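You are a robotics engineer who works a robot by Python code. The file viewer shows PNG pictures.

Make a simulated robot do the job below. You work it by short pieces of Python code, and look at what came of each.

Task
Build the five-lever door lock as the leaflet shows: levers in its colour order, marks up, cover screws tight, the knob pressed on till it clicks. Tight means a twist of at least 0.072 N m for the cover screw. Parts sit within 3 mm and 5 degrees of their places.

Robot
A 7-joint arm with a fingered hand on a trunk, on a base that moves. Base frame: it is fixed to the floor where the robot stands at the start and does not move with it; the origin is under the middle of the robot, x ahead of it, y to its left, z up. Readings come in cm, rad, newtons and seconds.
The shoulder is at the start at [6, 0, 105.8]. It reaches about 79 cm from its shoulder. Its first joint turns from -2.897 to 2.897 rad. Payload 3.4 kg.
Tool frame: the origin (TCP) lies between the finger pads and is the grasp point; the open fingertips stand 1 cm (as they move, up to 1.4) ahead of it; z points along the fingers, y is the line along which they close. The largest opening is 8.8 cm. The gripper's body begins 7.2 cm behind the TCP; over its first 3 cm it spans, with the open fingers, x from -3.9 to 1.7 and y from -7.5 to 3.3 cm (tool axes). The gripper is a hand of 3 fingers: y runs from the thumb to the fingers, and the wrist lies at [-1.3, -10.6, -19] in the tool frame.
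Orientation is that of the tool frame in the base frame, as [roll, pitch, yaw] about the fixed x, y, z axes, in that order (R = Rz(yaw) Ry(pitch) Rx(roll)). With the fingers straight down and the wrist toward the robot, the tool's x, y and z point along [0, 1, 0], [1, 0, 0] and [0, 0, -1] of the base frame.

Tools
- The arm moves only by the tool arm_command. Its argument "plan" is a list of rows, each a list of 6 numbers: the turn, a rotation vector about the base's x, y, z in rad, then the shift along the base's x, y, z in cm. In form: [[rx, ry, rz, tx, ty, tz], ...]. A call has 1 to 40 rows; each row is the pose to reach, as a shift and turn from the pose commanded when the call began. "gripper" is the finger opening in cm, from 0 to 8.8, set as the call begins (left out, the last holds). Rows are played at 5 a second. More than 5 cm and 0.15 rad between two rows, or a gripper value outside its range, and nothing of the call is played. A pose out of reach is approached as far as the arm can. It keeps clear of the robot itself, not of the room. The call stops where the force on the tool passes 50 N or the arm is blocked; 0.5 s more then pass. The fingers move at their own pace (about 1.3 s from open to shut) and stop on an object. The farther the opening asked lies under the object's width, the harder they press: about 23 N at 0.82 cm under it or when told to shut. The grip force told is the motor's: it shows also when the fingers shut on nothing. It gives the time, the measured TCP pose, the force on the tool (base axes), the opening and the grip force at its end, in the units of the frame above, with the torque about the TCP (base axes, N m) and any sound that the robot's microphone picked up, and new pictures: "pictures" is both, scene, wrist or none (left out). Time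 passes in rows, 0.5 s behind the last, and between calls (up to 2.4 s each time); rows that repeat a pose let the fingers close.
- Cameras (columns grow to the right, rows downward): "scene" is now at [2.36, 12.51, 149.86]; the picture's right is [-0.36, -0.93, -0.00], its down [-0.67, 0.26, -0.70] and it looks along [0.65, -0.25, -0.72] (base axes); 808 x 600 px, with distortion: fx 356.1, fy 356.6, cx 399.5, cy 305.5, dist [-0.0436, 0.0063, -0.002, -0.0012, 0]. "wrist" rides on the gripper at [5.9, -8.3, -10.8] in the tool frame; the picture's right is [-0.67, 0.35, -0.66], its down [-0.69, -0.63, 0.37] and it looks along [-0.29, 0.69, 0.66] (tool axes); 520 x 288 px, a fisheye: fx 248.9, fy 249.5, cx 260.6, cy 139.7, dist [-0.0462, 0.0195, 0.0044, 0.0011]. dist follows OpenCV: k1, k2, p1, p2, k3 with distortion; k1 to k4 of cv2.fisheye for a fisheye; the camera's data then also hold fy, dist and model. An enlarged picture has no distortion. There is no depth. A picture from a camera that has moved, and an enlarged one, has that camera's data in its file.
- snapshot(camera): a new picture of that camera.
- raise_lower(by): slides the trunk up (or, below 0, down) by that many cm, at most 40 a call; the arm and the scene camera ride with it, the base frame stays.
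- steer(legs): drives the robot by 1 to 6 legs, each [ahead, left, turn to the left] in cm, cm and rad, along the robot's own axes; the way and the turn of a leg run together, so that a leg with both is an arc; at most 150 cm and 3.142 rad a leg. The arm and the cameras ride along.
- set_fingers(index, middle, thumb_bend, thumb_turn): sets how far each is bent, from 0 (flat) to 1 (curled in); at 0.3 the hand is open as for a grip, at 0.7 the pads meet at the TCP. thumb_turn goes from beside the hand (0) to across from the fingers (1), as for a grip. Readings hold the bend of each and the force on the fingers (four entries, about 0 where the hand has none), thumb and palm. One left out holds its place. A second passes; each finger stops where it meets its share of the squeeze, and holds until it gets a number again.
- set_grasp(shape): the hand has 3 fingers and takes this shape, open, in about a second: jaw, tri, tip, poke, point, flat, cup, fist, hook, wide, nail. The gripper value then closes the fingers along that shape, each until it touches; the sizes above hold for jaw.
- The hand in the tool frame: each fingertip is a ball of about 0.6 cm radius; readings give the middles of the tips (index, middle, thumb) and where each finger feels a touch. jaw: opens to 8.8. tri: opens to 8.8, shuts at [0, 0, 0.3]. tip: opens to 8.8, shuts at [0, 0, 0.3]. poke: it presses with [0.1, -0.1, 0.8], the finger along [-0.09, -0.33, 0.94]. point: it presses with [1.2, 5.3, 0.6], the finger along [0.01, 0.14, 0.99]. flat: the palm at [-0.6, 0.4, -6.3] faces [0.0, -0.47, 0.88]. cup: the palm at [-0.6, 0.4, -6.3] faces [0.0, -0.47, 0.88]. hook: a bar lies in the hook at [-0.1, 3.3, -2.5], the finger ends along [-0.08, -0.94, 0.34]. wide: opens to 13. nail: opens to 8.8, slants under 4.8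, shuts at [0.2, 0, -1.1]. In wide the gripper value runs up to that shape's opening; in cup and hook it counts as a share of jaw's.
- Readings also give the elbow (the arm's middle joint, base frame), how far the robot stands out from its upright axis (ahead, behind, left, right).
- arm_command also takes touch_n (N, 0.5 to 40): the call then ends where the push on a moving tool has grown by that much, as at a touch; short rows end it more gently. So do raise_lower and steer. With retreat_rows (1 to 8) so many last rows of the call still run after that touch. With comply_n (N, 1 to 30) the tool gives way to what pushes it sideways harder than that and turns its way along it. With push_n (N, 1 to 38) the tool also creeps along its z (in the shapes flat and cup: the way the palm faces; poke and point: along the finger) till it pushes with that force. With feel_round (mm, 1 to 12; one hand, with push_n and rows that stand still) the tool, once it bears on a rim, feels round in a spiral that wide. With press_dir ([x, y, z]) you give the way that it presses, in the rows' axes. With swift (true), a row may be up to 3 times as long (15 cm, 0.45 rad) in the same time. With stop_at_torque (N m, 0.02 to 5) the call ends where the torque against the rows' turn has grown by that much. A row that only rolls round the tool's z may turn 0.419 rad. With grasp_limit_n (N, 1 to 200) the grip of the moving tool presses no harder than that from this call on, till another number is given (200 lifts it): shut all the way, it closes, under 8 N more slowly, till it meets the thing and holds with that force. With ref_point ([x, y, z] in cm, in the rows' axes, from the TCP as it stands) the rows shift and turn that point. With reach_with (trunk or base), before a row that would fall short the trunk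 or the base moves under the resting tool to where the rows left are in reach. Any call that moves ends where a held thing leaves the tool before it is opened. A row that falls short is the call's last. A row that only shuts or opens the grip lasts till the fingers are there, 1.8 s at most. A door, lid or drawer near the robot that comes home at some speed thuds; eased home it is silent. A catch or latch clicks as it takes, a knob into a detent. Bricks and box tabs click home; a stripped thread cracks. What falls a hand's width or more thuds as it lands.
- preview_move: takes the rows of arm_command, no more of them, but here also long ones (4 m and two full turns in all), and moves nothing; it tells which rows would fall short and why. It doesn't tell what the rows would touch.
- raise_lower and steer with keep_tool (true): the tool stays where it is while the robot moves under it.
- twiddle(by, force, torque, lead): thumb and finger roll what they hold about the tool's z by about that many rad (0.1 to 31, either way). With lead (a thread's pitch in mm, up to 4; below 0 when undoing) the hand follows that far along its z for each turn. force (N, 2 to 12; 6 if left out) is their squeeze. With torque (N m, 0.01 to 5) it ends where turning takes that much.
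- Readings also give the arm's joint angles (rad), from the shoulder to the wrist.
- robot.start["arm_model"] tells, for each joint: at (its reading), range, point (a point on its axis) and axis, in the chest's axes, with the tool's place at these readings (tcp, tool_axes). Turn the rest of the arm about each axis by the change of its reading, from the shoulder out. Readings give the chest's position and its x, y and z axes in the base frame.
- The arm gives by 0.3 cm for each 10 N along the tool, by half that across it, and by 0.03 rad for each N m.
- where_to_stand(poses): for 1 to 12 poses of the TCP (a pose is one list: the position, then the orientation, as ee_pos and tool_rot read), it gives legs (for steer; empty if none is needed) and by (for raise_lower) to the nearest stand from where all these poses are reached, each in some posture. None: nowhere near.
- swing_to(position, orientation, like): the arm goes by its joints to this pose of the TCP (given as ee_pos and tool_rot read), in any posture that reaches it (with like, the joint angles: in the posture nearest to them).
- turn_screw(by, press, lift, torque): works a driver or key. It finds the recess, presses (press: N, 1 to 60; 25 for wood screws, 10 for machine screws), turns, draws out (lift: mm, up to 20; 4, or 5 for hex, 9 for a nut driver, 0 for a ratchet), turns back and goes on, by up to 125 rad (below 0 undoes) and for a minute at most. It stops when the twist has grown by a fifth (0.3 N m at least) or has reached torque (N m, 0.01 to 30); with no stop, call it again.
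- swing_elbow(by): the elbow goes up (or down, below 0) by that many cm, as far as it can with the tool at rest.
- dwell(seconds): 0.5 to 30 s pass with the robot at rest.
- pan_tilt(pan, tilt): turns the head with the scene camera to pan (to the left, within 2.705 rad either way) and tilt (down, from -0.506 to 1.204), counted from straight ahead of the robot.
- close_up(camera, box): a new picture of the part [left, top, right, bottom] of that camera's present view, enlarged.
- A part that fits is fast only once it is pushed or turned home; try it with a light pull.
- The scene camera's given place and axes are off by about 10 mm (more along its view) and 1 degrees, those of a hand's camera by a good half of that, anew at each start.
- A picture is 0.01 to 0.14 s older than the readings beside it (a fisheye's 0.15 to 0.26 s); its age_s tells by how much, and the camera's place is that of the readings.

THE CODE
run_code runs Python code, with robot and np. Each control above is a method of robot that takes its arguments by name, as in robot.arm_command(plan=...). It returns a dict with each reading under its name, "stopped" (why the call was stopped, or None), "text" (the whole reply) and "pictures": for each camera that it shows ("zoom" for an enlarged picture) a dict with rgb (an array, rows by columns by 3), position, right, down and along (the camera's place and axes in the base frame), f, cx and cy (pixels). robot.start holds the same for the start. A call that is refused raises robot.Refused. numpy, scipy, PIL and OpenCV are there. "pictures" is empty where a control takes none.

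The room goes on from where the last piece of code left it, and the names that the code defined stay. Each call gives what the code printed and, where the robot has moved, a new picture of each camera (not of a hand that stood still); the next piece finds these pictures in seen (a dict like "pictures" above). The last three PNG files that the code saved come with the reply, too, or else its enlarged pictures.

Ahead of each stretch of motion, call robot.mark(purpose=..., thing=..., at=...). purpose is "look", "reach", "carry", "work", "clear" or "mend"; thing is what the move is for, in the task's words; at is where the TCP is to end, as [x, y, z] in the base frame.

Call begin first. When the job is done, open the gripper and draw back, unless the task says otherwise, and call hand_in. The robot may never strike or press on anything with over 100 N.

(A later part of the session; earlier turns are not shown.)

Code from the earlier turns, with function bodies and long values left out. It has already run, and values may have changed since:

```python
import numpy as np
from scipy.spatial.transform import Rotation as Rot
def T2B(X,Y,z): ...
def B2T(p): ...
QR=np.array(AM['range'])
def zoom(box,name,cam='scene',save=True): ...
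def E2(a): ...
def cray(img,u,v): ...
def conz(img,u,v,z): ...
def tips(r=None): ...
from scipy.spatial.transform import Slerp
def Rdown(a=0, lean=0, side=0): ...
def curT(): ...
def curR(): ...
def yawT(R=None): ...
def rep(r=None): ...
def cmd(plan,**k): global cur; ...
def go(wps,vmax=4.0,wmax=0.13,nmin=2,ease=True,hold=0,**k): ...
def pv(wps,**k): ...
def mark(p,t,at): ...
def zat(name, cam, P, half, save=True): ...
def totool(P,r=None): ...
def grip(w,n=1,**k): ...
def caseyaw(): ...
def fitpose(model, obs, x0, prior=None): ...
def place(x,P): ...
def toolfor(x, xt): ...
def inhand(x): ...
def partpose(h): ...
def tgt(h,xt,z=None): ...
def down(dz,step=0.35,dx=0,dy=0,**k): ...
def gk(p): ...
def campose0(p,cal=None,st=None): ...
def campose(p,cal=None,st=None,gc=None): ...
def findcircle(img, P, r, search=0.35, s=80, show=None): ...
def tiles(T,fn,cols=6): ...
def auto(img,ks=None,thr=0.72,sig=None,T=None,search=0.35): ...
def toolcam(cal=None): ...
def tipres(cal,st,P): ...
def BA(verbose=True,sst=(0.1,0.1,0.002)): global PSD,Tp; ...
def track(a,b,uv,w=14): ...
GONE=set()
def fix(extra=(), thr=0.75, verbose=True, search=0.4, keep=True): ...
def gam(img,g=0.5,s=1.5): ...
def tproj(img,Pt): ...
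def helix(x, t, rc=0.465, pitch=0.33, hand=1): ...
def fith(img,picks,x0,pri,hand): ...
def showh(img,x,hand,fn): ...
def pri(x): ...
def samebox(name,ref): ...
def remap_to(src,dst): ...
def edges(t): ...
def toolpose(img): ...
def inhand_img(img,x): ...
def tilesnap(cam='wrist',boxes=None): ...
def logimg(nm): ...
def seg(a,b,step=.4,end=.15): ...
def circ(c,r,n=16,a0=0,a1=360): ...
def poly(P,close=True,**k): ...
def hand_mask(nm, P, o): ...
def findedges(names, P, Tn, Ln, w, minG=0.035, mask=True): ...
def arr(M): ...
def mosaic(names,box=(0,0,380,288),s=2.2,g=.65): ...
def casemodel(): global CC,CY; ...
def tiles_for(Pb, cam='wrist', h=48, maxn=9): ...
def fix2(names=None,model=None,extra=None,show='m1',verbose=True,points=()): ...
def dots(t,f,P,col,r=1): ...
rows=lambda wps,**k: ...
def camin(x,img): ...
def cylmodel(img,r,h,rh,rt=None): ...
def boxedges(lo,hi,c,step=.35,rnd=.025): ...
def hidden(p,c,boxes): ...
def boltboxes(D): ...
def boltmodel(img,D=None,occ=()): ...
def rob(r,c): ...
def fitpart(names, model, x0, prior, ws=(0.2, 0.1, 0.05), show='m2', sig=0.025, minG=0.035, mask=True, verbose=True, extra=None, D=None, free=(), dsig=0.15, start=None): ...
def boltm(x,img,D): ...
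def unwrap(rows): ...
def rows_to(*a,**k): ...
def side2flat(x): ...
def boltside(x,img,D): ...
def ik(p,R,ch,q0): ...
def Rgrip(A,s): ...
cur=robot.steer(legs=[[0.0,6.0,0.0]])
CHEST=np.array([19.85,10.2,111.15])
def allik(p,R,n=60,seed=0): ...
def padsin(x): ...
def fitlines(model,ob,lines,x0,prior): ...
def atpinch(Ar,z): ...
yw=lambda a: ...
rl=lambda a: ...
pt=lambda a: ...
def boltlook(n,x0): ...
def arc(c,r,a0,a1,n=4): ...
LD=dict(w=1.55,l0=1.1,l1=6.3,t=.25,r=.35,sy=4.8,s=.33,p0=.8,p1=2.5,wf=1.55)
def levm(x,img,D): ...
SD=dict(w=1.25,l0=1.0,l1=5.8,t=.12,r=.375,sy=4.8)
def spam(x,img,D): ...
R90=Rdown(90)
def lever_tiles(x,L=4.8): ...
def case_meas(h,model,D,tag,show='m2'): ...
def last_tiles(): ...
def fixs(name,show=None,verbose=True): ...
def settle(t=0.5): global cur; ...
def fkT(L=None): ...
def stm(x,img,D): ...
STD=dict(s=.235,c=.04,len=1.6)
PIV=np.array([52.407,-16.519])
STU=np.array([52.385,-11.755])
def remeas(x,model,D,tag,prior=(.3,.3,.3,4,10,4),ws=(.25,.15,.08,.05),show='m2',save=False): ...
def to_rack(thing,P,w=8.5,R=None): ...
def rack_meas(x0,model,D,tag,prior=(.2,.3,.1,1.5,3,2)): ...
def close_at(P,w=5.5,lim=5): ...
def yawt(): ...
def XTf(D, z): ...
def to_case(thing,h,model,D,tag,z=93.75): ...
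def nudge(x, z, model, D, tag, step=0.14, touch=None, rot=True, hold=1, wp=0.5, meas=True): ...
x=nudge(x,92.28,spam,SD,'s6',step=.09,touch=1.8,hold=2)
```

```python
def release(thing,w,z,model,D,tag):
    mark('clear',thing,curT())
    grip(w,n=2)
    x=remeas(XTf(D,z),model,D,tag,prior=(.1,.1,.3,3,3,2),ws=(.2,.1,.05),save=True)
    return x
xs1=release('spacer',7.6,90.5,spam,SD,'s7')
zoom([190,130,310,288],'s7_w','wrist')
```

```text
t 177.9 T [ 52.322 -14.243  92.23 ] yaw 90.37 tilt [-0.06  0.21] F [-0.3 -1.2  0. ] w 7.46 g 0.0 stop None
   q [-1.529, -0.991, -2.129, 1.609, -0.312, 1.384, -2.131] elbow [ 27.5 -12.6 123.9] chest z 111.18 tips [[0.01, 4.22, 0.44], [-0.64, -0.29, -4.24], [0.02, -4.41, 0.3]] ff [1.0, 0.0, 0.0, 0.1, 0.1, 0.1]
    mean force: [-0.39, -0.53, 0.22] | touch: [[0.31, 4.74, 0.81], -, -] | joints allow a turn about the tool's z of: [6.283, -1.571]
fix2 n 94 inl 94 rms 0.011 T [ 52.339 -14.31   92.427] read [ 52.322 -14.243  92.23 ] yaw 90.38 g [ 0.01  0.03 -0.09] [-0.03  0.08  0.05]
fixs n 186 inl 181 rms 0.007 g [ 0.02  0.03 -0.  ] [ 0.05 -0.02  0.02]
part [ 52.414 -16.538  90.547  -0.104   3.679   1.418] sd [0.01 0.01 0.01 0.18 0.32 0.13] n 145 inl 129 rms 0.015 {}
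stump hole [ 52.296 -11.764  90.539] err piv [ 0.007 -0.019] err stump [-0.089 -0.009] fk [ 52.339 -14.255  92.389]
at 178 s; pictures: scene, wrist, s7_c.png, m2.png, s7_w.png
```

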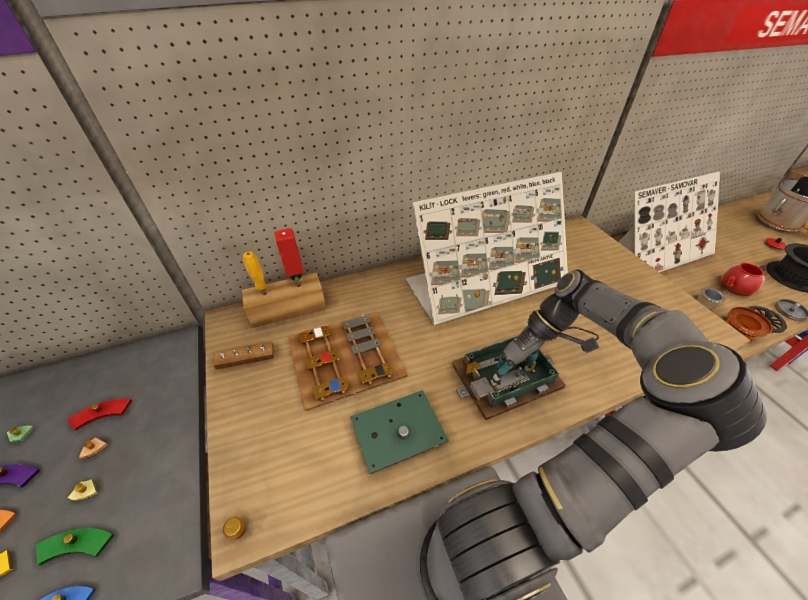

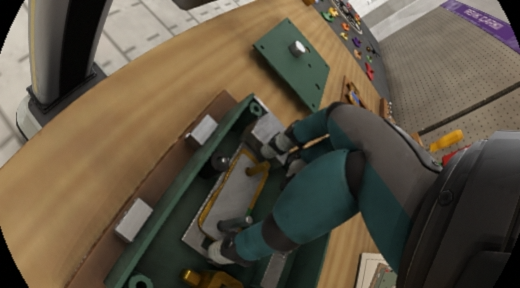

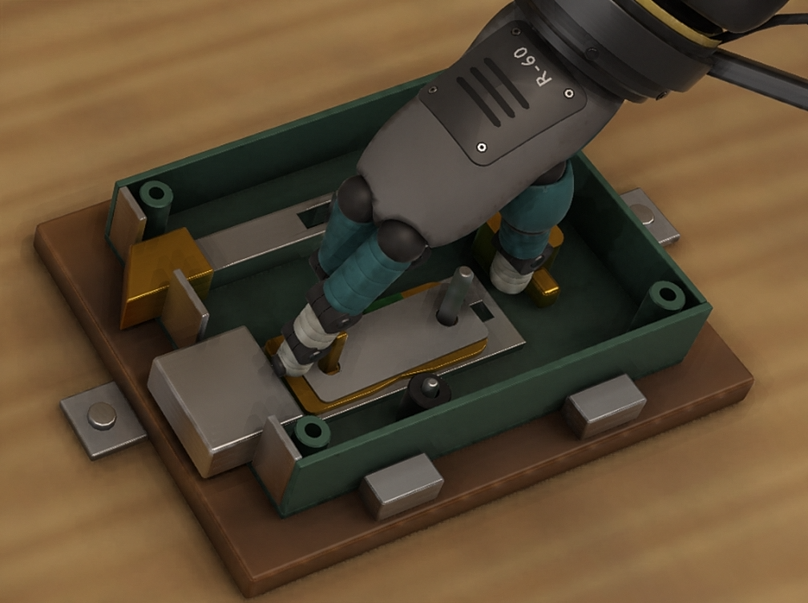

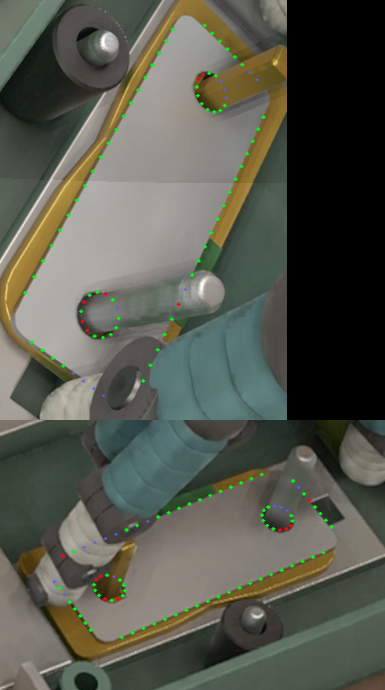

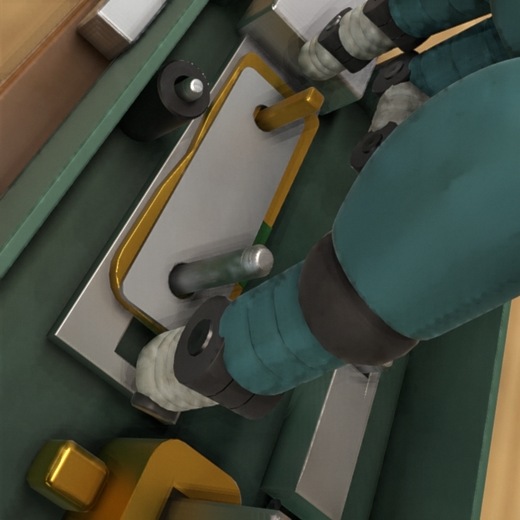

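```python
def stump(tag,L=1.3):
    global STU
    zat(tag,'wrist',(*STU,91.9),24,save=False)
    y=fitpart([tag],stm,[*STU,92.62,0,0,0],[.15,.15,.01,.1,.1,.5],D=dict(STD,len=L),ws=(.12,.08,.04),mask=False,show='m1')
    return y[:2]
s=stump('st2');print(s)
def to_rack(thing,P,w=8.5,R=None,lift=True):
    R=R90 if R is None else R
    P=np.array(P,float)
    if lift: go([(curT()+[0,0,2.4],None)],vmax=1.6)
    c=curT();mark('reach',thing,P)
    go([(c+[1.0,2.0,2.0],None),(P+[-2,-3,5.2],R),(P+[0,0,2.4],R),(P+[0,0,0.12],R)],vmax=3.5,hold=1,gripper=w)
    fix();print('fk',fkT(),'tips',B2T(tips()[0]),B2T(tips()[2]))
to_rack('red lever',(73.24,18.85+2.6,89.66),w=8.6)
zat('r1_s','scene',(73.2,21.4,89.5),30)
```

```text
part [ 52.368 -11.775  92.62   -0.003  -0.003  -0.018] sd [0.01 0.02 0.01 0.1  0.1  0.5 ] n 26 inl 24 rms 0.010 {}
[ 52.368 -11.775]
t 179.0 T [ 52.327 -14.18   94.67 ] yaw 90.37 tilt [0.06 0.21] F [-0.1  0.2 -0.2] w 7.51 g 0.0 stop None
   q [-1.51, -0.953, -2.089, 1.604, -0.29, 1.428, -2.115] elbow [ 27.6 -12.7 124.9] chest z 111.18 tips [[-0.04, 4.31, 0.28], [-0.71, -0.25, -4.04], [0.05, -4.56, 0.23]] ff [0.0, 0.0, 0.0, 0.0, 0.1, 0.1]
    joints allow a turn about the tool's z of: [2.269, -1.571]
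t 183.7 T [73.368 21.447 89.82 ] yaw 90.09 tilt [ 0.23 -0.09] F [0.2 1.1 0.3] w 7.84 g 0.0 stop None
   q [-2.562, -1.138, -2.173, 1.375, -0.255, 0.915, -1.442] elbow [ 47.9  -1.2 120.4] chest z 111.01 tips [[0.04, 4.8, 0.26], [-0.71, -0.25, -4.04], [-0.03, -4.96, 0.23]] ff [0.1, 0.0, 0.0, 0.0, 0.0, 0.1]
    joints allow a turn about the tool's z of: [0.873, -0.698]
fix [('cBL', 1.8), ('Wp', 0.9), ('Rp', 1.0), ('Bp', 1.9)] T [73.286 21.426 89.831] read [73.368 21.447 89.82 ] yaw 89.93 sd [0.02 0.02 0.01]
fk [73.271 21.417 89.923] tips [73.253 26.225 89.56 ] [73.31  16.465 89.613]
at 186 s; pictures: scene, wrist, m1.png, r1_s.png
```

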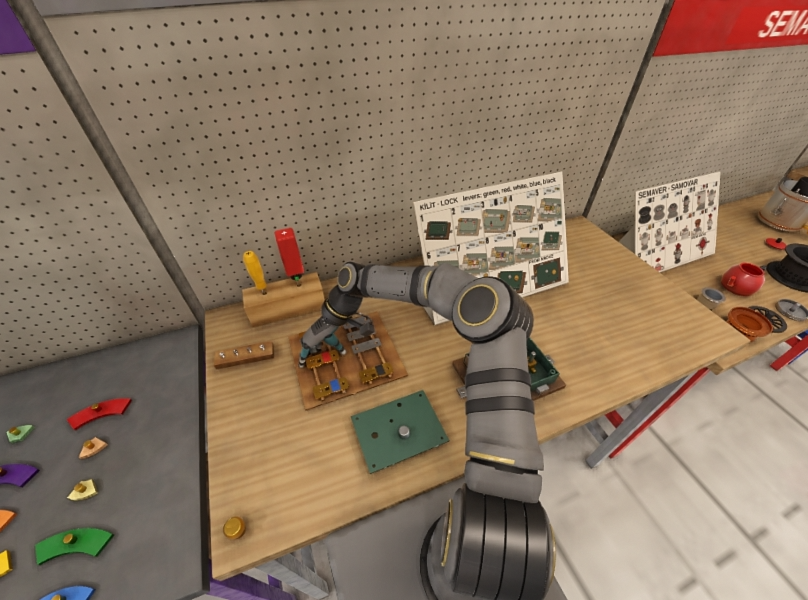

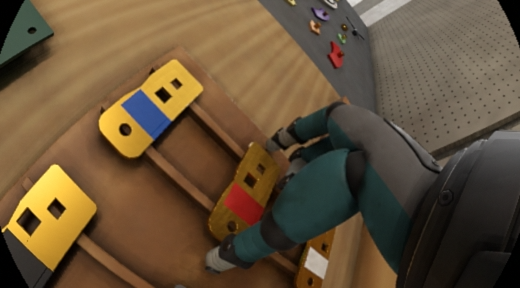

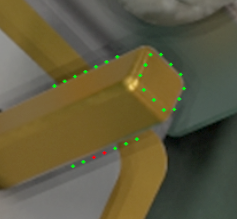

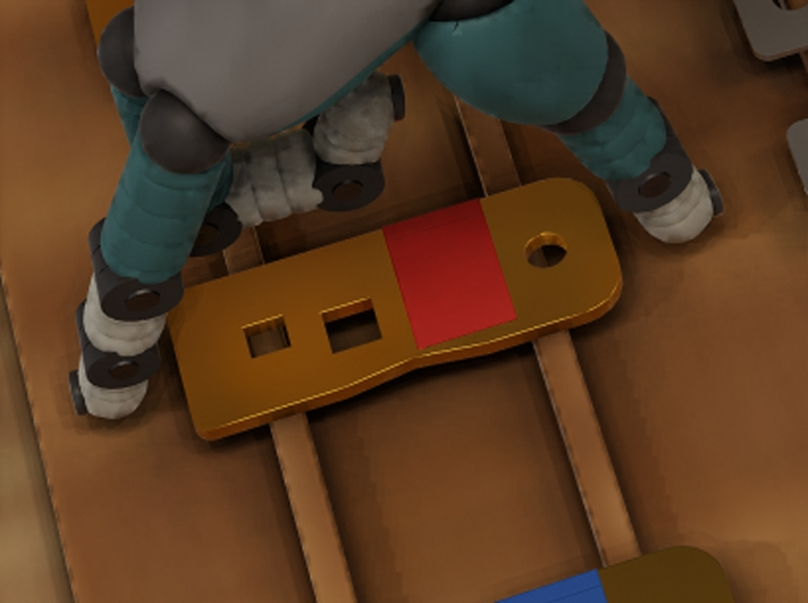

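```python
STU=np.array([52.37,-11.755])
close_at((73.26,21.45,89.66),w=6.0)
GONE.add('Rp')
x,h=rack_meas(np.array([73.215,18.85,89.325,0,0,0]),levm,LD,'r2')
```

```text
t 188.9 T [73.167 21.47  89.74 ] yaw 90.09 tilt [ 0.23 -0.09] F [-0.5  0.4 -0.4] w 7.08 g 5.4 stop None
   q [-2.559, -1.138, -2.173, 1.382, -0.255, 0.909, -1.442] elbow [ 47.8  -1.1 120.3] chest z 111.01 tips [[0.0, 4.04, 0.3], [-0.72, -0.26, -4.46], [0.05, -4.32, 0.33]] ff [4.2, 0.0, 0.1, 0.0, 4.2, 0.1]
    mean force: [0.45, -0.09, 0.21] | touch: [[0.0, 3.6, 0.25], -, [-0.03, -3.76, 0.21]] | joints allow a turn about the tool's z of: [0.873, -0.698]
part [73.163 18.81  89.358 -0.37  -0.085  0.056] sd [0.01 0.   0.01 0.18 0.27 0.14] n 151 inl 147 rms 0.009 {}
T [73.179 21.469 89.73 ] inhand [ 0.017 -2.658  0.378] [179.752  -0.066 179.941]
at 189 s; pictures: scene, wrist, r2_s.png, m2.png
```

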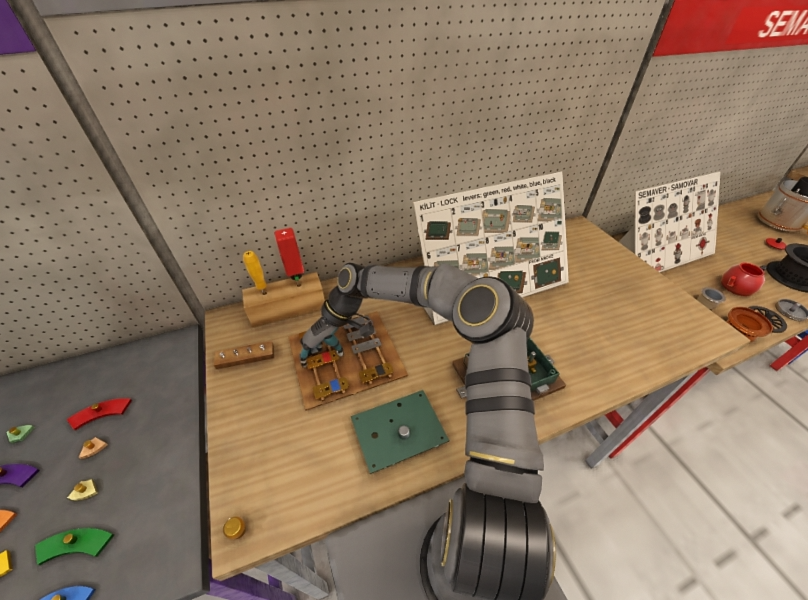

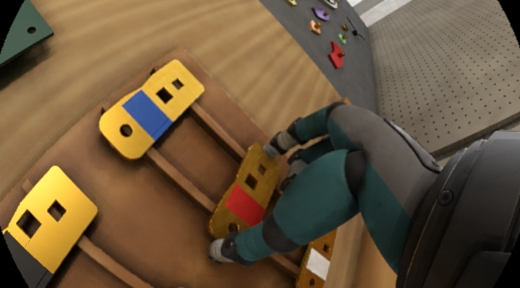

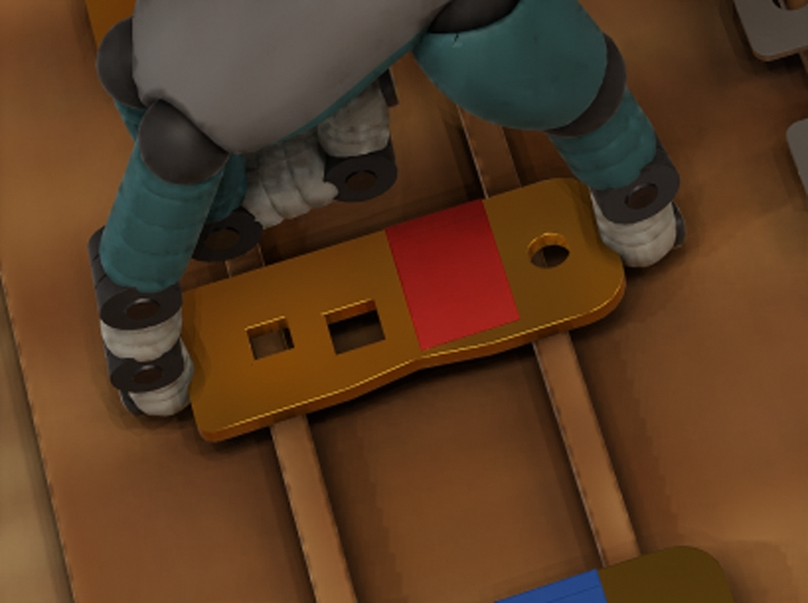

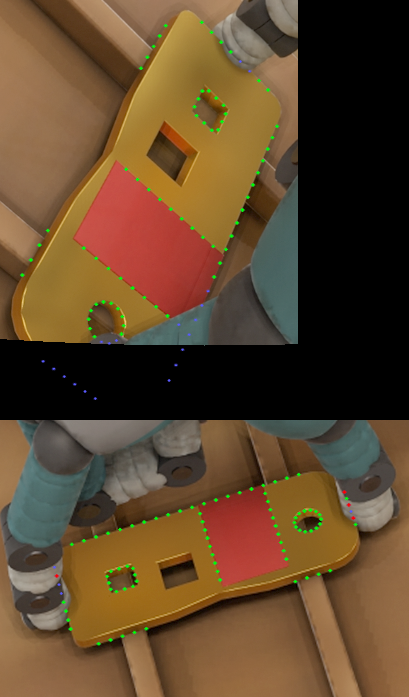

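```python
x=to_case('red lever',h,levm,LD,'r3',z=93.62)
```

```text
t 190.9 T [67.718 12.072 96.36 ] yaw 89.80 tilt [ 0.34 -0.04] F [ 0.4  0.6 -0.8] w 6.15 g 5.4 stop stopped in row 8: the held thing left the tool; the commanded pose is now the measured one
   q [-2.157, -0.915, -2.033, 1.648, -0.166, 1.033, -1.56] elbow [ 40.2  -6.3 125.8] chest z 111.03 tips [[-0.05, 3.35, 0.34], [-0.69, -0.32, -4.01], [0.03, -3.8, 0.29]] ff [0.0, 0.0, 0.0, 0.0, 0.0, 0.1]
    joints allow a turn about the tool's z of: [1.396, -2.094] | stopped in row 8: the held thing left the tool; the commanded pose is now the measured one
Traceback (most recent call last):
  File "code138", line 11, in to_case
    return remeas(partpose(h),model,D,tag)
  File "code136", line 4, in remeas
    nm=fix2(extra=pts,show=None)
  File "code75", line 31, in fix2
    r=least_squares(res,g,loss='cauchy',f_scale=1.2 if w<.2 else 2);g=r.x;GC[gk(v)]=g
  File "code75", line 29, in res
    o=o0+g[3:];R=Rot.from_rotvec(g[:3]).as_matrix()@R0;n=np.cross(D@R.T,Tn[I]);n/=np.linalg.norm(n,axis=1)[:,None]
                                                                  ~^~~~
ValueError: matmul: Input operand 1 has a mismatch in its core dimension 0, with gufunc signature (n?,k),(k,m?)->(n?,m?) (size 3 is different from 0)
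at 191 s; pictures: scene, wrist, 811_zoom.png
```

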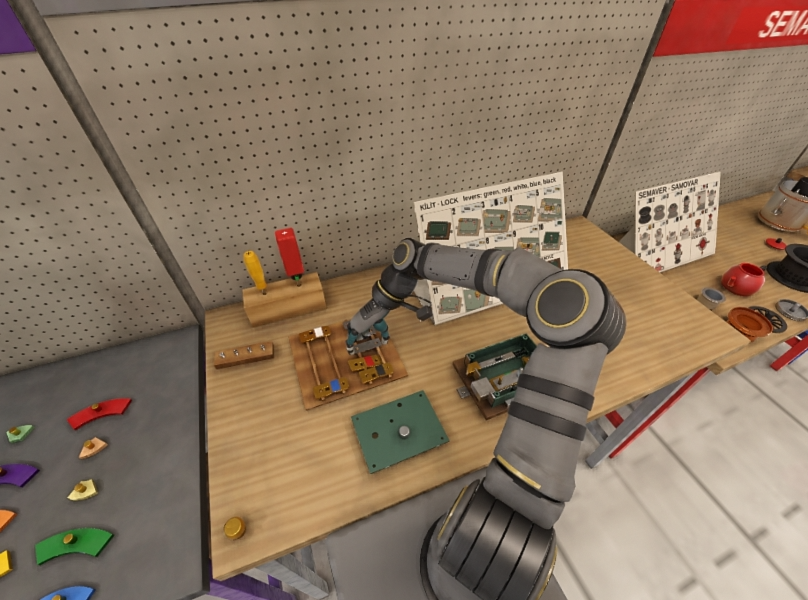

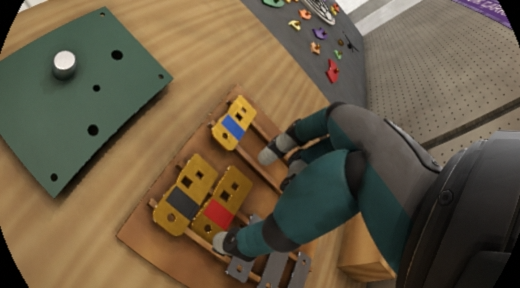

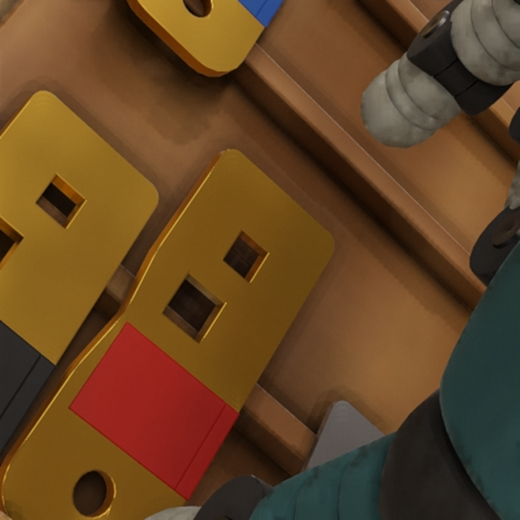

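```python
settle()
fix()
zoom([285,305,410,412],'r4_rack')
zat('r4_s','scene',(68,11.5,89.5),30)
zoom([140,140,290,288],'r4_w','wrist')
```

```text
t 191.4 T [67.725 12.125 96.37 ] yaw 89.80 tilt [0.4  0.09] F [ 0.6 -0.1 -0.7] w 6.37 g 0.0 stop None
   q [-2.159, -0.915, -2.033, 1.646, -0.168, 1.031, -1.559] elbow [ 40.3  -5.7 125.7] chest z 111.03 tips [[-0.09, 3.52, 0.43], [-0.73, -0.33, -3.89], [0.01, -3.64, 0.29]] ff [0.0, 0.0, 0.1, 0.0, 0.0, 0.0]
    mean force: [0.3, -0.18, 0.35]
fix [('cBR', 0.4), ('cBL', 0.4), ('cFL', 0.4), ('ckey', 0.2), ('cpiv', 0.3), ('cbig', 0.3), ('Bp', 1.2), ('Kp', 0.7), ('S2r', 0.3)] T [67.751 12.055 96.443] read [67.725 12.125 96.37 ] yaw 89.79 sd [0.02 0.02 0.01]
at 191 s; pictures: scene, wrist, r4_rack.png, r4_s.png, r4_w.png
```

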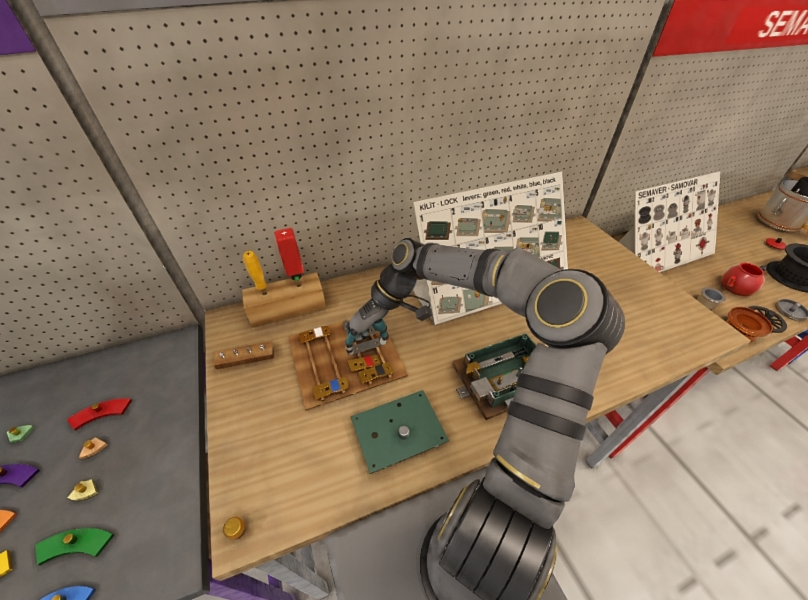

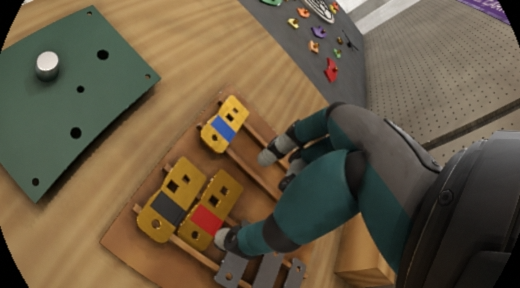

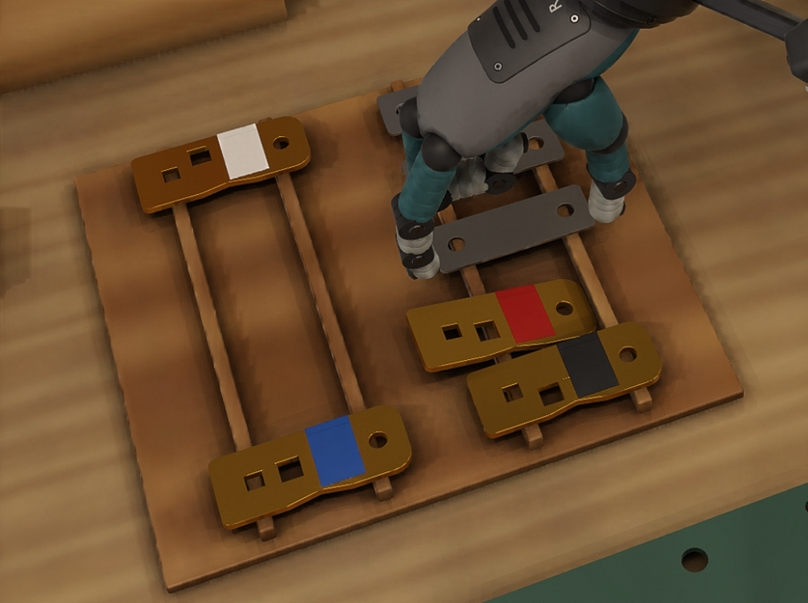

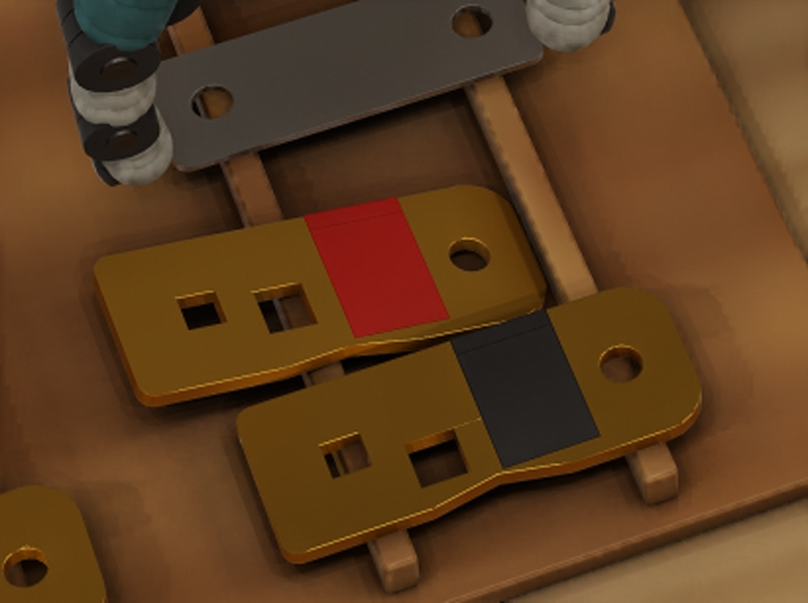

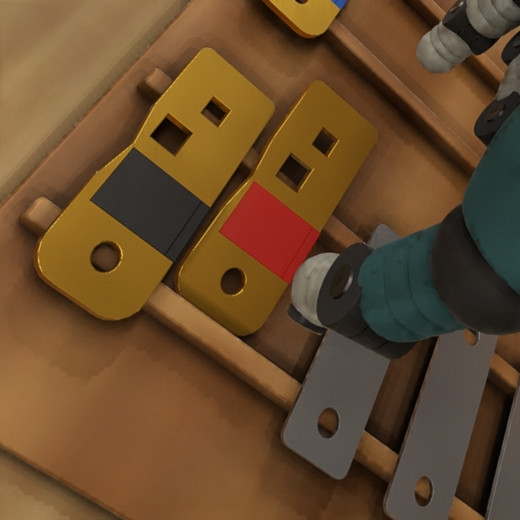

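```python
def tri2(a,b):
    (o1,d1),(o2,d2)=cray(*a),cray(*b);A=np.array([d1,-d2]).T;t=np.linalg.lstsq(A,o2-o1,rcond=None)[0];p1=o1+t[0]*d1;p2=o2+t[1]*d2
    return B2T((p1+p2)/2),np.linalg.norm(p1-p2)
print('pivot',tri2(('r4_s',468,254),('r4_w',233,281)))
print('sq',tri2(('r4_s',200,311),('r4_w',324,142)))
print('Kp',tri2(('r4_s',620,363),('r4_w',107,256)))
print('rail R end top',tri2(('r4_s',657,474),('r4_w',33,208)))
print('rail L end top',tri2(('r4_s',398,565),('r4_w',150,78)))
a=tri2(('r4_s',468,254),('r4_w',233,281))[0];b=tri2(('r4_s',200,311),('r4_w',324,142))[0]
v=b-a;x0=np.r_[a-[0,0,.25],np.degrees(np.arcsin(v[2]/np.linalg.norm(v))),0,np.degrees(np.arctan2(-v[0],v[1]))];print(x0)
nm=lever_tiles(x0)
xr=fitpart(nm+['r4_s'],levm,x0,[.2,.2,.2,3,5,3],D=LD,ws=(.2,.1,.05))
for p in[(0,-1.1,0),(0,6.3,0),(-1.535,0,0),(1.535,0,0),(-1.535,6,0),(1.535,6,0)]: print(p,place(xr,np.array(p)))
xk=fitpart(lever_tiles(np.array([65.32,8.63,89.325,0,0,0]))+['r4_s'],levm,[65.32,8.63,89.325,0,0,0],[.2,.2,.2,3,5,3],D=LD,show=None)
```

```text
pivot (array([68.749, 10.149, 89.04 ]), np.float64(0.012893645623759185))
sq (array([68.658, 14.85 , 89.969]), np.float64(0.028819144558791778))
Kp (array([65.317,  8.636, 89.64 ]), np.float64(0.01075964620627474))
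rail R end top (array([63.298,  8.7  , 89.203]), np.float64(0.087871107555473))
rail L end top (array([63.326, 13.191, 89.089]), np.float64(0.04443563924829858))
[68.749 10.149 88.79  11.186  0.     1.108]
part [68.729 10.19  88.799 11.824 -0.089  1.208] sd [0.01 0.   0.01 0.19 0.33 0.14] n 160 inl 153 rms 0.010 {}
(0, -1.1, 0) [68.752  9.114 88.573]
(0, 6.3, 0) [68.597 16.355 90.09 ]
(-1.535, 0, 0) [67.194 10.158 88.796]
(1.535, 0, 0) [70.263 10.222 88.801]
(-1.535, 6, 0) [67.068 16.029 90.026]
(1.535, 6, 0) [70.138 16.094 90.031]
part [65.295  8.623 89.367  0.094  0.376  0.066] sd [0.01 0.   0.01 0.19 0.34 0.12] n 168 inl 168 rms 0.011 {}
at 191 s; pictures: m2.png
```

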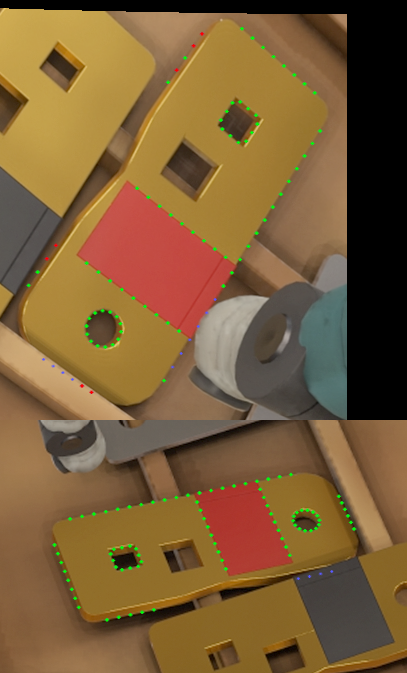

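```python
for nm_,uv in [('railR near',(383,483)),('railR far',(283,180)),('railL near',(264,524)),('railL far',(181,212)),('r1',(641,394)),('r2',(532,431))]:
    print(nm_,B2T(conz('r4_rack',*uv,89.33)).round(2))
G=place(xr,np.array([0,5.65,.125]));print(G)
R0=Rdown(1.0)
Pg=G+[0,0,0.08]
wp=[((68.3,14.8,95),Rdown(45)),(Pg+[0,0,2.5],R0),(Pg+[0,0,.6],R0)]
pv(wp)
print(robot.preview_move(plan=rows([((68.3,14.8,95),Rdown(45)),(Pg,R0),((71.5,24.8,90.8),R0),((71.5,24.8,89.6),R0),((71.5,23,93),Rdown(45)),((71.5,21.7,89.6),R90)]))['text'])
```

```text
railR near [63.47 19.16 89.33]
railR far [79.35 19.23 89.33]
railL near [63.44 23.72 89.33]
railL far [79.24 23.65 89.33]
r1 [63.55  8.74 89.33]
r2 [63.54 13.22 89.33]
[68.611 15.693 90.079]
16 every row is in reach
fingertips at the last pose, as now bent (base frame): [[73.8, -1.7, 90.3], [70.0, -1.6, 94.6], [66.9, -0.2, 90.4]]
would fall short: row 6 (row 6: joint 2, 7 at its end (1 is at the shoulder); short by 3.4 cm and 0.733 rad; another posture of the arm reaches the last pose; with reach_with the robot looks for a place from which the rows are in reach)
fingertips at the last pose, as now bent (base frame): [[75.5, 7.6, 89.2], [75.3, 3.7, 93.5], [73.8, 0.7, 89.3]]
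at 191 s; pictures: scene, wrist
```

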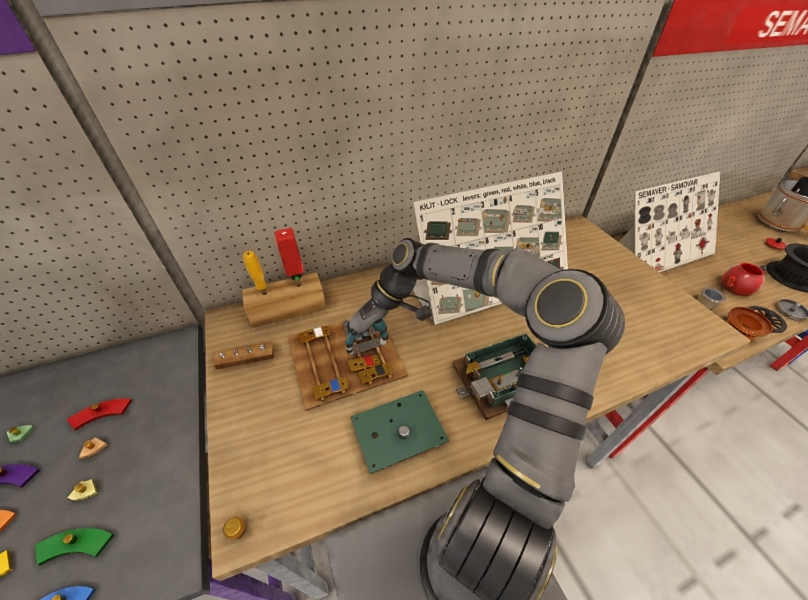

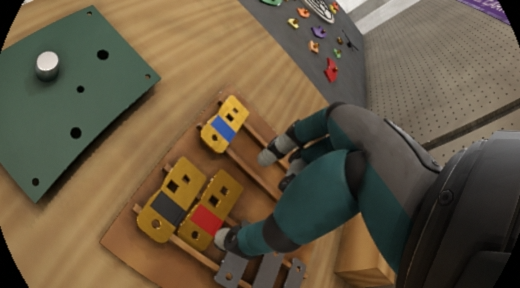

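```python
def pr(name,w):
    r=robot.preview_move(plan=rows(w));print(name,r['text'].split('\n')[0][:260])
base=[((68.3,14.8,95),Rdown(45)),(Pg,R0),((71.5,24.8,90.8),R0),((71.5,24.8,89.6),R0)]
pr('a',base+[((71.5,23,93),Rdown(45)),((71.5,22,93),Rdown(70))])
pr('b',base+[((71.5,23,93),Rdown(45)),((71.5,22,93),Rdown(60))])
pr('c',base+[((71.5,23,93),Rdown(30)),((71.5,18,94),Rdown(60)),((71.5,18,94),Rdown(90)),((71.5,21.7,89.6),R90)])
pr('d',base+[((73,23,93),Rdown(45)),((75,22,93),Rdown(90)),((75,21.7,89.6),R90)])
R180=Rdown(181)
b2=[((68.3,14.8,95),Rdown(135)),(Pg,R180),((70.3,24.8,90.8),R180),((70.3,24.8,89.6),R180)]
pr('180',b2)
pr('180 back',b2+[((70.3,23,93),Rdown(135)),((70.3,21.7,89.6),R90)])
pr('180 back case',b2+[((70.3,23,93),Rdown(135)),((70.3,21.7,89.6),R90),((60,0,97),R90),((52.4,-13.9,92.4),R90)])
print([ (np.round(j['range'],2)) for j in robot.start['arm_model']['joints']] if 'joints' in robot.start['arm_model'] else robot.start['arm_model'].keys())
```

```text
a would fall short: row 6 (row 6: joint 2, 7 at its end (1 is at the shoulder); short by 0.9 cm and 0.384 rad; another posture of the arm reaches the last pose; with reach_with the robot looks for a place from which the rows are in reach)
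b would fall short: row 6 (row 6: joint 7 at its end (1 is at the shoulder); short by 0.8 cm and 0.227 rad; another posture of the arm reaches the last pose; with reach_with the robot looks for a place from which the rows are in reach)
c would fall short: row 6, 7, 8 (row 6: joint 2, 7 at its end (1 is at the shoulder); short by 2.5 cm and 0.262 rad; another posture of the arm reaches the last pose; with reach_with the robot looks for a place from which the rows are in reach)
d would fall short: row 6, 7 (row 6: joint 2, 7 at its end (1 is at the shoulder); short by 2.2 cm and 0.768 rad; another posture of the arm reaches the last pose; with reach_with the robot looks for a place from which the rows are in reach)
180 would fall short: row 3, 4 (row 3: joint 1, 2 at its end (1 is at the shoulder); short by 6.6 cm and 0.0 rad; another posture of the arm reaches the last pose; with reach_with the robot looks for a place from which the rows are in reach)
180 back would fall short: row 3, 4, 5 (row 3: joint 1, 2 at its end (1 is at the shoulder); short by 6.6 cm and 0.0 rad; another posture of the arm reaches the last pose; with reach_with the robot looks for a place from which the rows are in reach)
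180 back case would fall short: row 3, 4, 5 (row 3: joint 1, 2 at its end (1 is at the shoulder); short by 6.6 cm and 0.0 rad; another posture of the arm reaches the last pose; with reach_with the robot looks for a place from which the rows are in reach)
dict_keys(['at', 'range', 'point', 'axis', 'slides', 'tcp', 'tool_axes'])
at 191 s; pictures: scene, wrist
```

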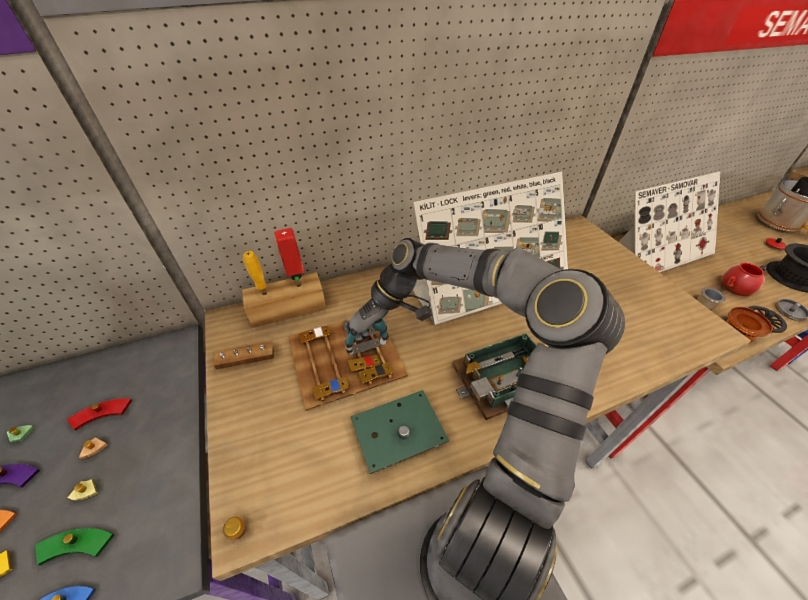

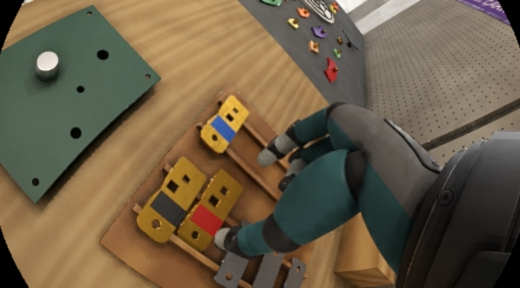

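```python
print(QR.round(2).tolist())
for sd in(-25,-15,-8,8,15,25):
    Rs=Rdown(1,0,sd)
    w=[((68.3,14.8,95),Rdown(45,0,sd/2)),(Pg,Rs),((71.5,24.8,90.8),Rs),((71.5,24.8,89.6),Rs),((71.5,23,93),Rdown(45,0,sd/2)),((71.5,21.7,89.6),R90),((60,0,97),R90),((52.4,-13.9,92.4),R90)]
    pr('side %d'%sd,w)
    q=np.array(cur['joint angles']);out=[]
    P0=curT();R0_=curR()
    for P1,R1 in w[:6]:
        sl=Slerp([0,1],Rot.from_matrix([R0_,R1]))
        for t in np.linspace(.2,1,5): q,e=ik(P0+(np.array(P1)-P0)*t,sl(t).as_matrix(),CHEST,q)
        out.append(q.round(2).tolist());P0=np.array(P1,float);R0_=R1
    print('   ',out[1],out[3],out[5], 'hand axis',B2T(Rs[:,2]).round(2))
```

```text
[[-2.86, 2.86], [-1.47, 2.06], [-2.57, 2.57], [0.03, 2.57], [-2.86, 2.86], [-2.01, 2.01], [-3.0, 3.0]]
side -25 every row is in reach
    [-2.67, -0.74, -2.22, 2.11, 1.28, -1.0, -1.61] [-2.74, -1.33, -1.85, 1.8, 1.02, -1.52, -1.82] [-2.68, -0.95, -2.45, 1.48, 0.13, 0.85, -1.67] hand axis [ 0.01 -0.42 -0.91]
side -15 every row is in reach
    [-2.73, -0.56, -2.4, 2.16, 1.33, -0.66, -1.5] [-2.74, -1.02, -2.05, 1.88, 1.25, -1.12, -1.64] [-2.68, -0.95, -2.45, 1.48, 0.13, 0.85, -1.67] hand axis [ 0.   -0.26 -0.97]
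side -8 every row is in reach
    [-2.47, -0.65, -2.19, 2.18, -1.89, 0.64, 1.64] [-2.74, -0.88, -2.16, 1.93, -1.82, 0.88, 1.59] [-2.39, -1.35, -1.87, 1.48, -0.7, 0.97, -1.18] hand axis [ 0.   -0.14 -0.99]
side 8 would fall short: row 6, 7, 8 (row 6: joint 2, 7 at its end (1 is at the shoulder); short by 3.6 cm and 0.768 rad; another posture of the arm reaches the last pose; with reach_with the robot looks for a place from which the rows are in reach)
    [-2.53, -0.51, -2.45, 2.2, 0.87, -0.19, -0.97] [-2.74, -0.7, -2.36, 2.01, 1.27, -0.42, -1.28] [-2.68, -0.95, -2.44, 1.48, 0.13, 0.85, -1.67] hand axis [-0.    0.14 -0.99]
side 15 would fall short: row 6, 7, 8 (row 6: joint 2, 7 at its end (1 is at the shoulder); short by 3.7 cm and 0.803 rad; another posture of the arm reaches the last pose; with reach_with the robot looks for a place from which the rows are in reach)
    [-2.39, -0.57, -2.37, 2.2, 0.44, -0.13, -0.58] [-2.72, -0.69, -2.41, 2.03, 1.06, -0.27, -1.03] [-2.39, -1.35, -1.87, 1.48, -0.7, 0.97, -1.18] hand axis [-0.    0.26 -0.97]
side 25 every row is in reach
    [-2.13, -0.77, -2.18, 2.18, 0.39, -0.09, -0.65] [-2.55, -0.77, -2.32, 2.05, 0.57, -0.19, -0.59] [-2.59, -1.02, -2.3, 1.48, -0.05, 0.85, -1.55] hand axis [-0.01  0.42 -0.91]
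at 191 s; pictures: scene, wrist
```

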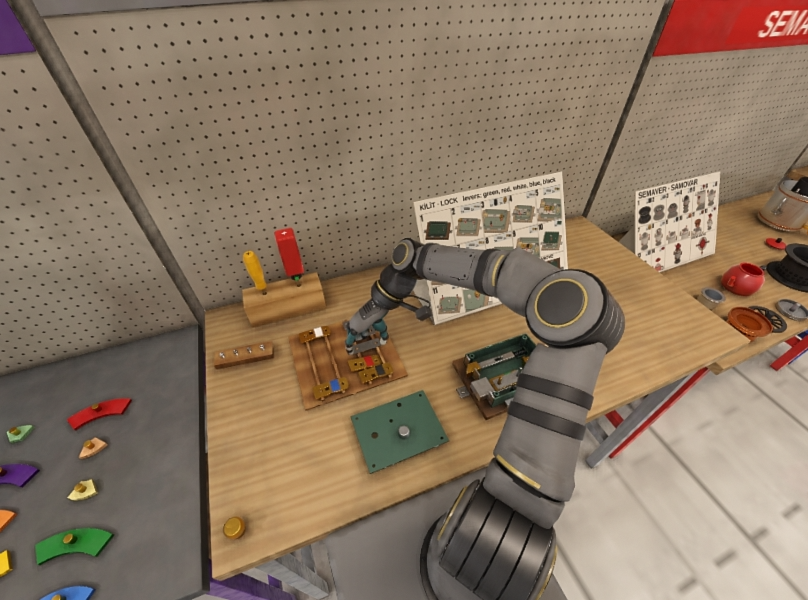

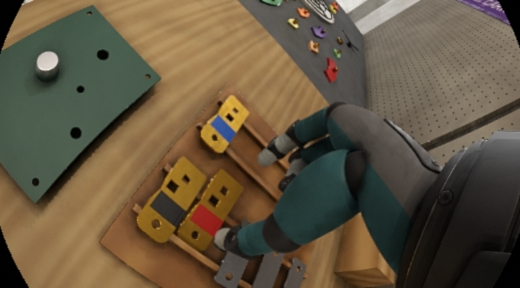

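```python
Rs=Rdown(1.2,0,-12)
nrm=place(xr,np.array([0,0,1.]))-xr[:3]
Pg=G-0.22*nrm-0.3*B2T(Rs[:,2]);print(Pg)
wp=[((68.3,14.8,95.3),Rdown(45,0,-6)),(Pg+[0,.3,3.0],Rs),(Pg+[0,0,1.3],Rs)]
pv(wp)
pr('all',wp+[(Pg,Rs),((71.5,24.9,90.8),Rs),((71.5,24.9,89.6),Rs),((71.5,23,93),Rdown(45,0,-6)),((71.5,21.7,89.6),R90),((60,0,97),R90),((52.4,-13.9,92.4),R90)])
mark('mend','red lever',Pg)
go(wp,gripper=4.3,hold=1)
fix();print([B2T(t).round(2) for t in tips()])
zat('r5_s','scene',(68.6,15,90),30)
```

```text
[68.609 15.801 90.157]
16 every row is in reach
fingertips at the last pose, as now bent (base frame): [[73.8, -1.7, 91.0], [70.2, -0.7, 95.4], [66.9, -0.1, 91.1]]
all every row is in reach
t 195.9 T [68.575 15.986 91.48 ] yaw 1.45 tilt [  0.1  -11.89] F [ 0.2 -0.   0. ] w 4.3 g 0.0 stop None
   q [-2.724, -0.49, -2.416, 2.164, -1.735, 0.557, 1.604] elbow [ 39.9   6.3 133.3] chest z 111.18 tips [[-0.01, 2.77, 0.26], [-0.88, -0.26, -3.88], [-0.01, -2.75, 0.15]] ff [0.1, 0.0, 0.1, 0.0, 0.1, 0.1]
    joints allow a turn about the tool's z of: [1.571, -0.349]
fix [('Wp', 0.5), ('Bp', 0.2), ('S2l', 0.2)] T [68.58  15.905 91.732] read [68.575 15.986 91.48 ] yaw 1.46 sd [0.02 0.02 0.03]
[array([71.35, 15.91, 91.47]), array([68.33, 15.85, 95.71]), array([65.83, 15.8 , 91.59])]
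at 196 s; pictures: scene, wrist, r5_s.png
```

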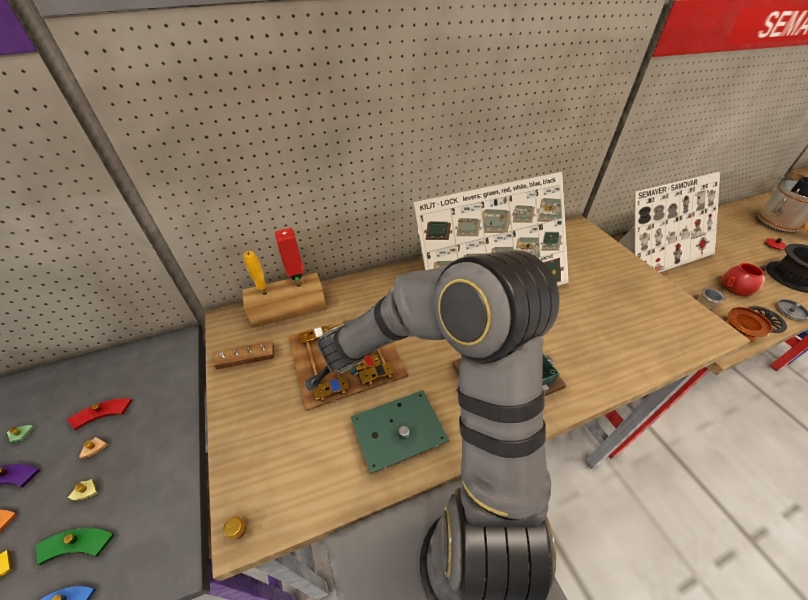

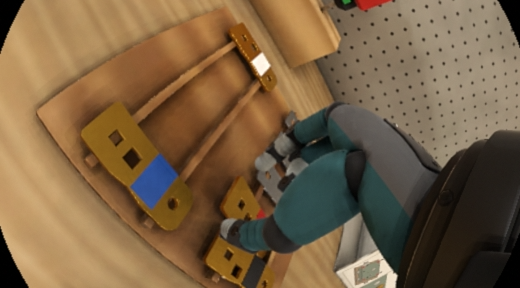

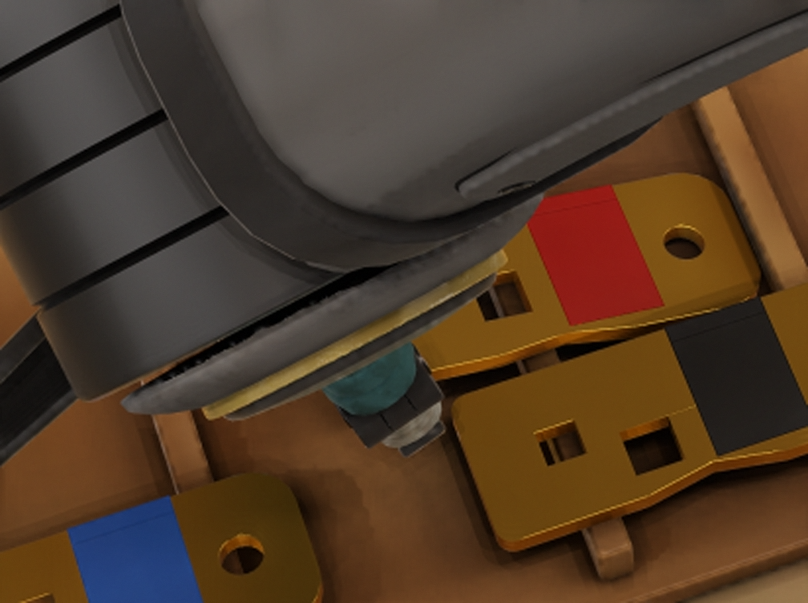

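```python
print(fkT())
down(1.5,step=0.4,dx=0.03,dy=-0.08,touch_n=2.5)
fix();print(fkT(),[B2T(t).round(2) for t in tips()])
zoom([180,140,320,288],'r6_w','wrist')
zat('r6_s','scene',(68.6,14,90),30)
```

```text
[68.652 15.863 91.508]
t 197.2 T [68.659 15.77  90.06 ] yaw 1.45 tilt [  0.1  -11.95] F [ 0.2  0.6 -0.7] w 4.3 g 0.0 stop None
   q [-2.623, -0.599, -2.307, 2.161, -1.845, 0.646, 1.639] elbow [ 41.6   4.2 131.4] chest z 111.05 tips [[-0.01, 2.77, 0.26], [-0.88, -0.26, -3.88], [-0.01, -2.75, 0.15]] ff [0.0, 0.0, 0.0, 0.0, 0.0, 0.1]
    joints allow a turn about the tool's z of: [1.745, -0.349]
fix [('Bp', 0.7), ('S2l', 0.7)] T [68.604 15.767 90.086] read [68.659 15.77  90.06 ] yaw 1.43 sd [0.02 0.03 0.03]
[68.691 15.753 90.091] [array([71.37, 15.77, 89.82]), array([68.36, 15.71, 94.06]), array([65.86, 15.66, 89.95])]
at 197 s; pictures: scene, wrist, r6_w.png, r6_s.png
```

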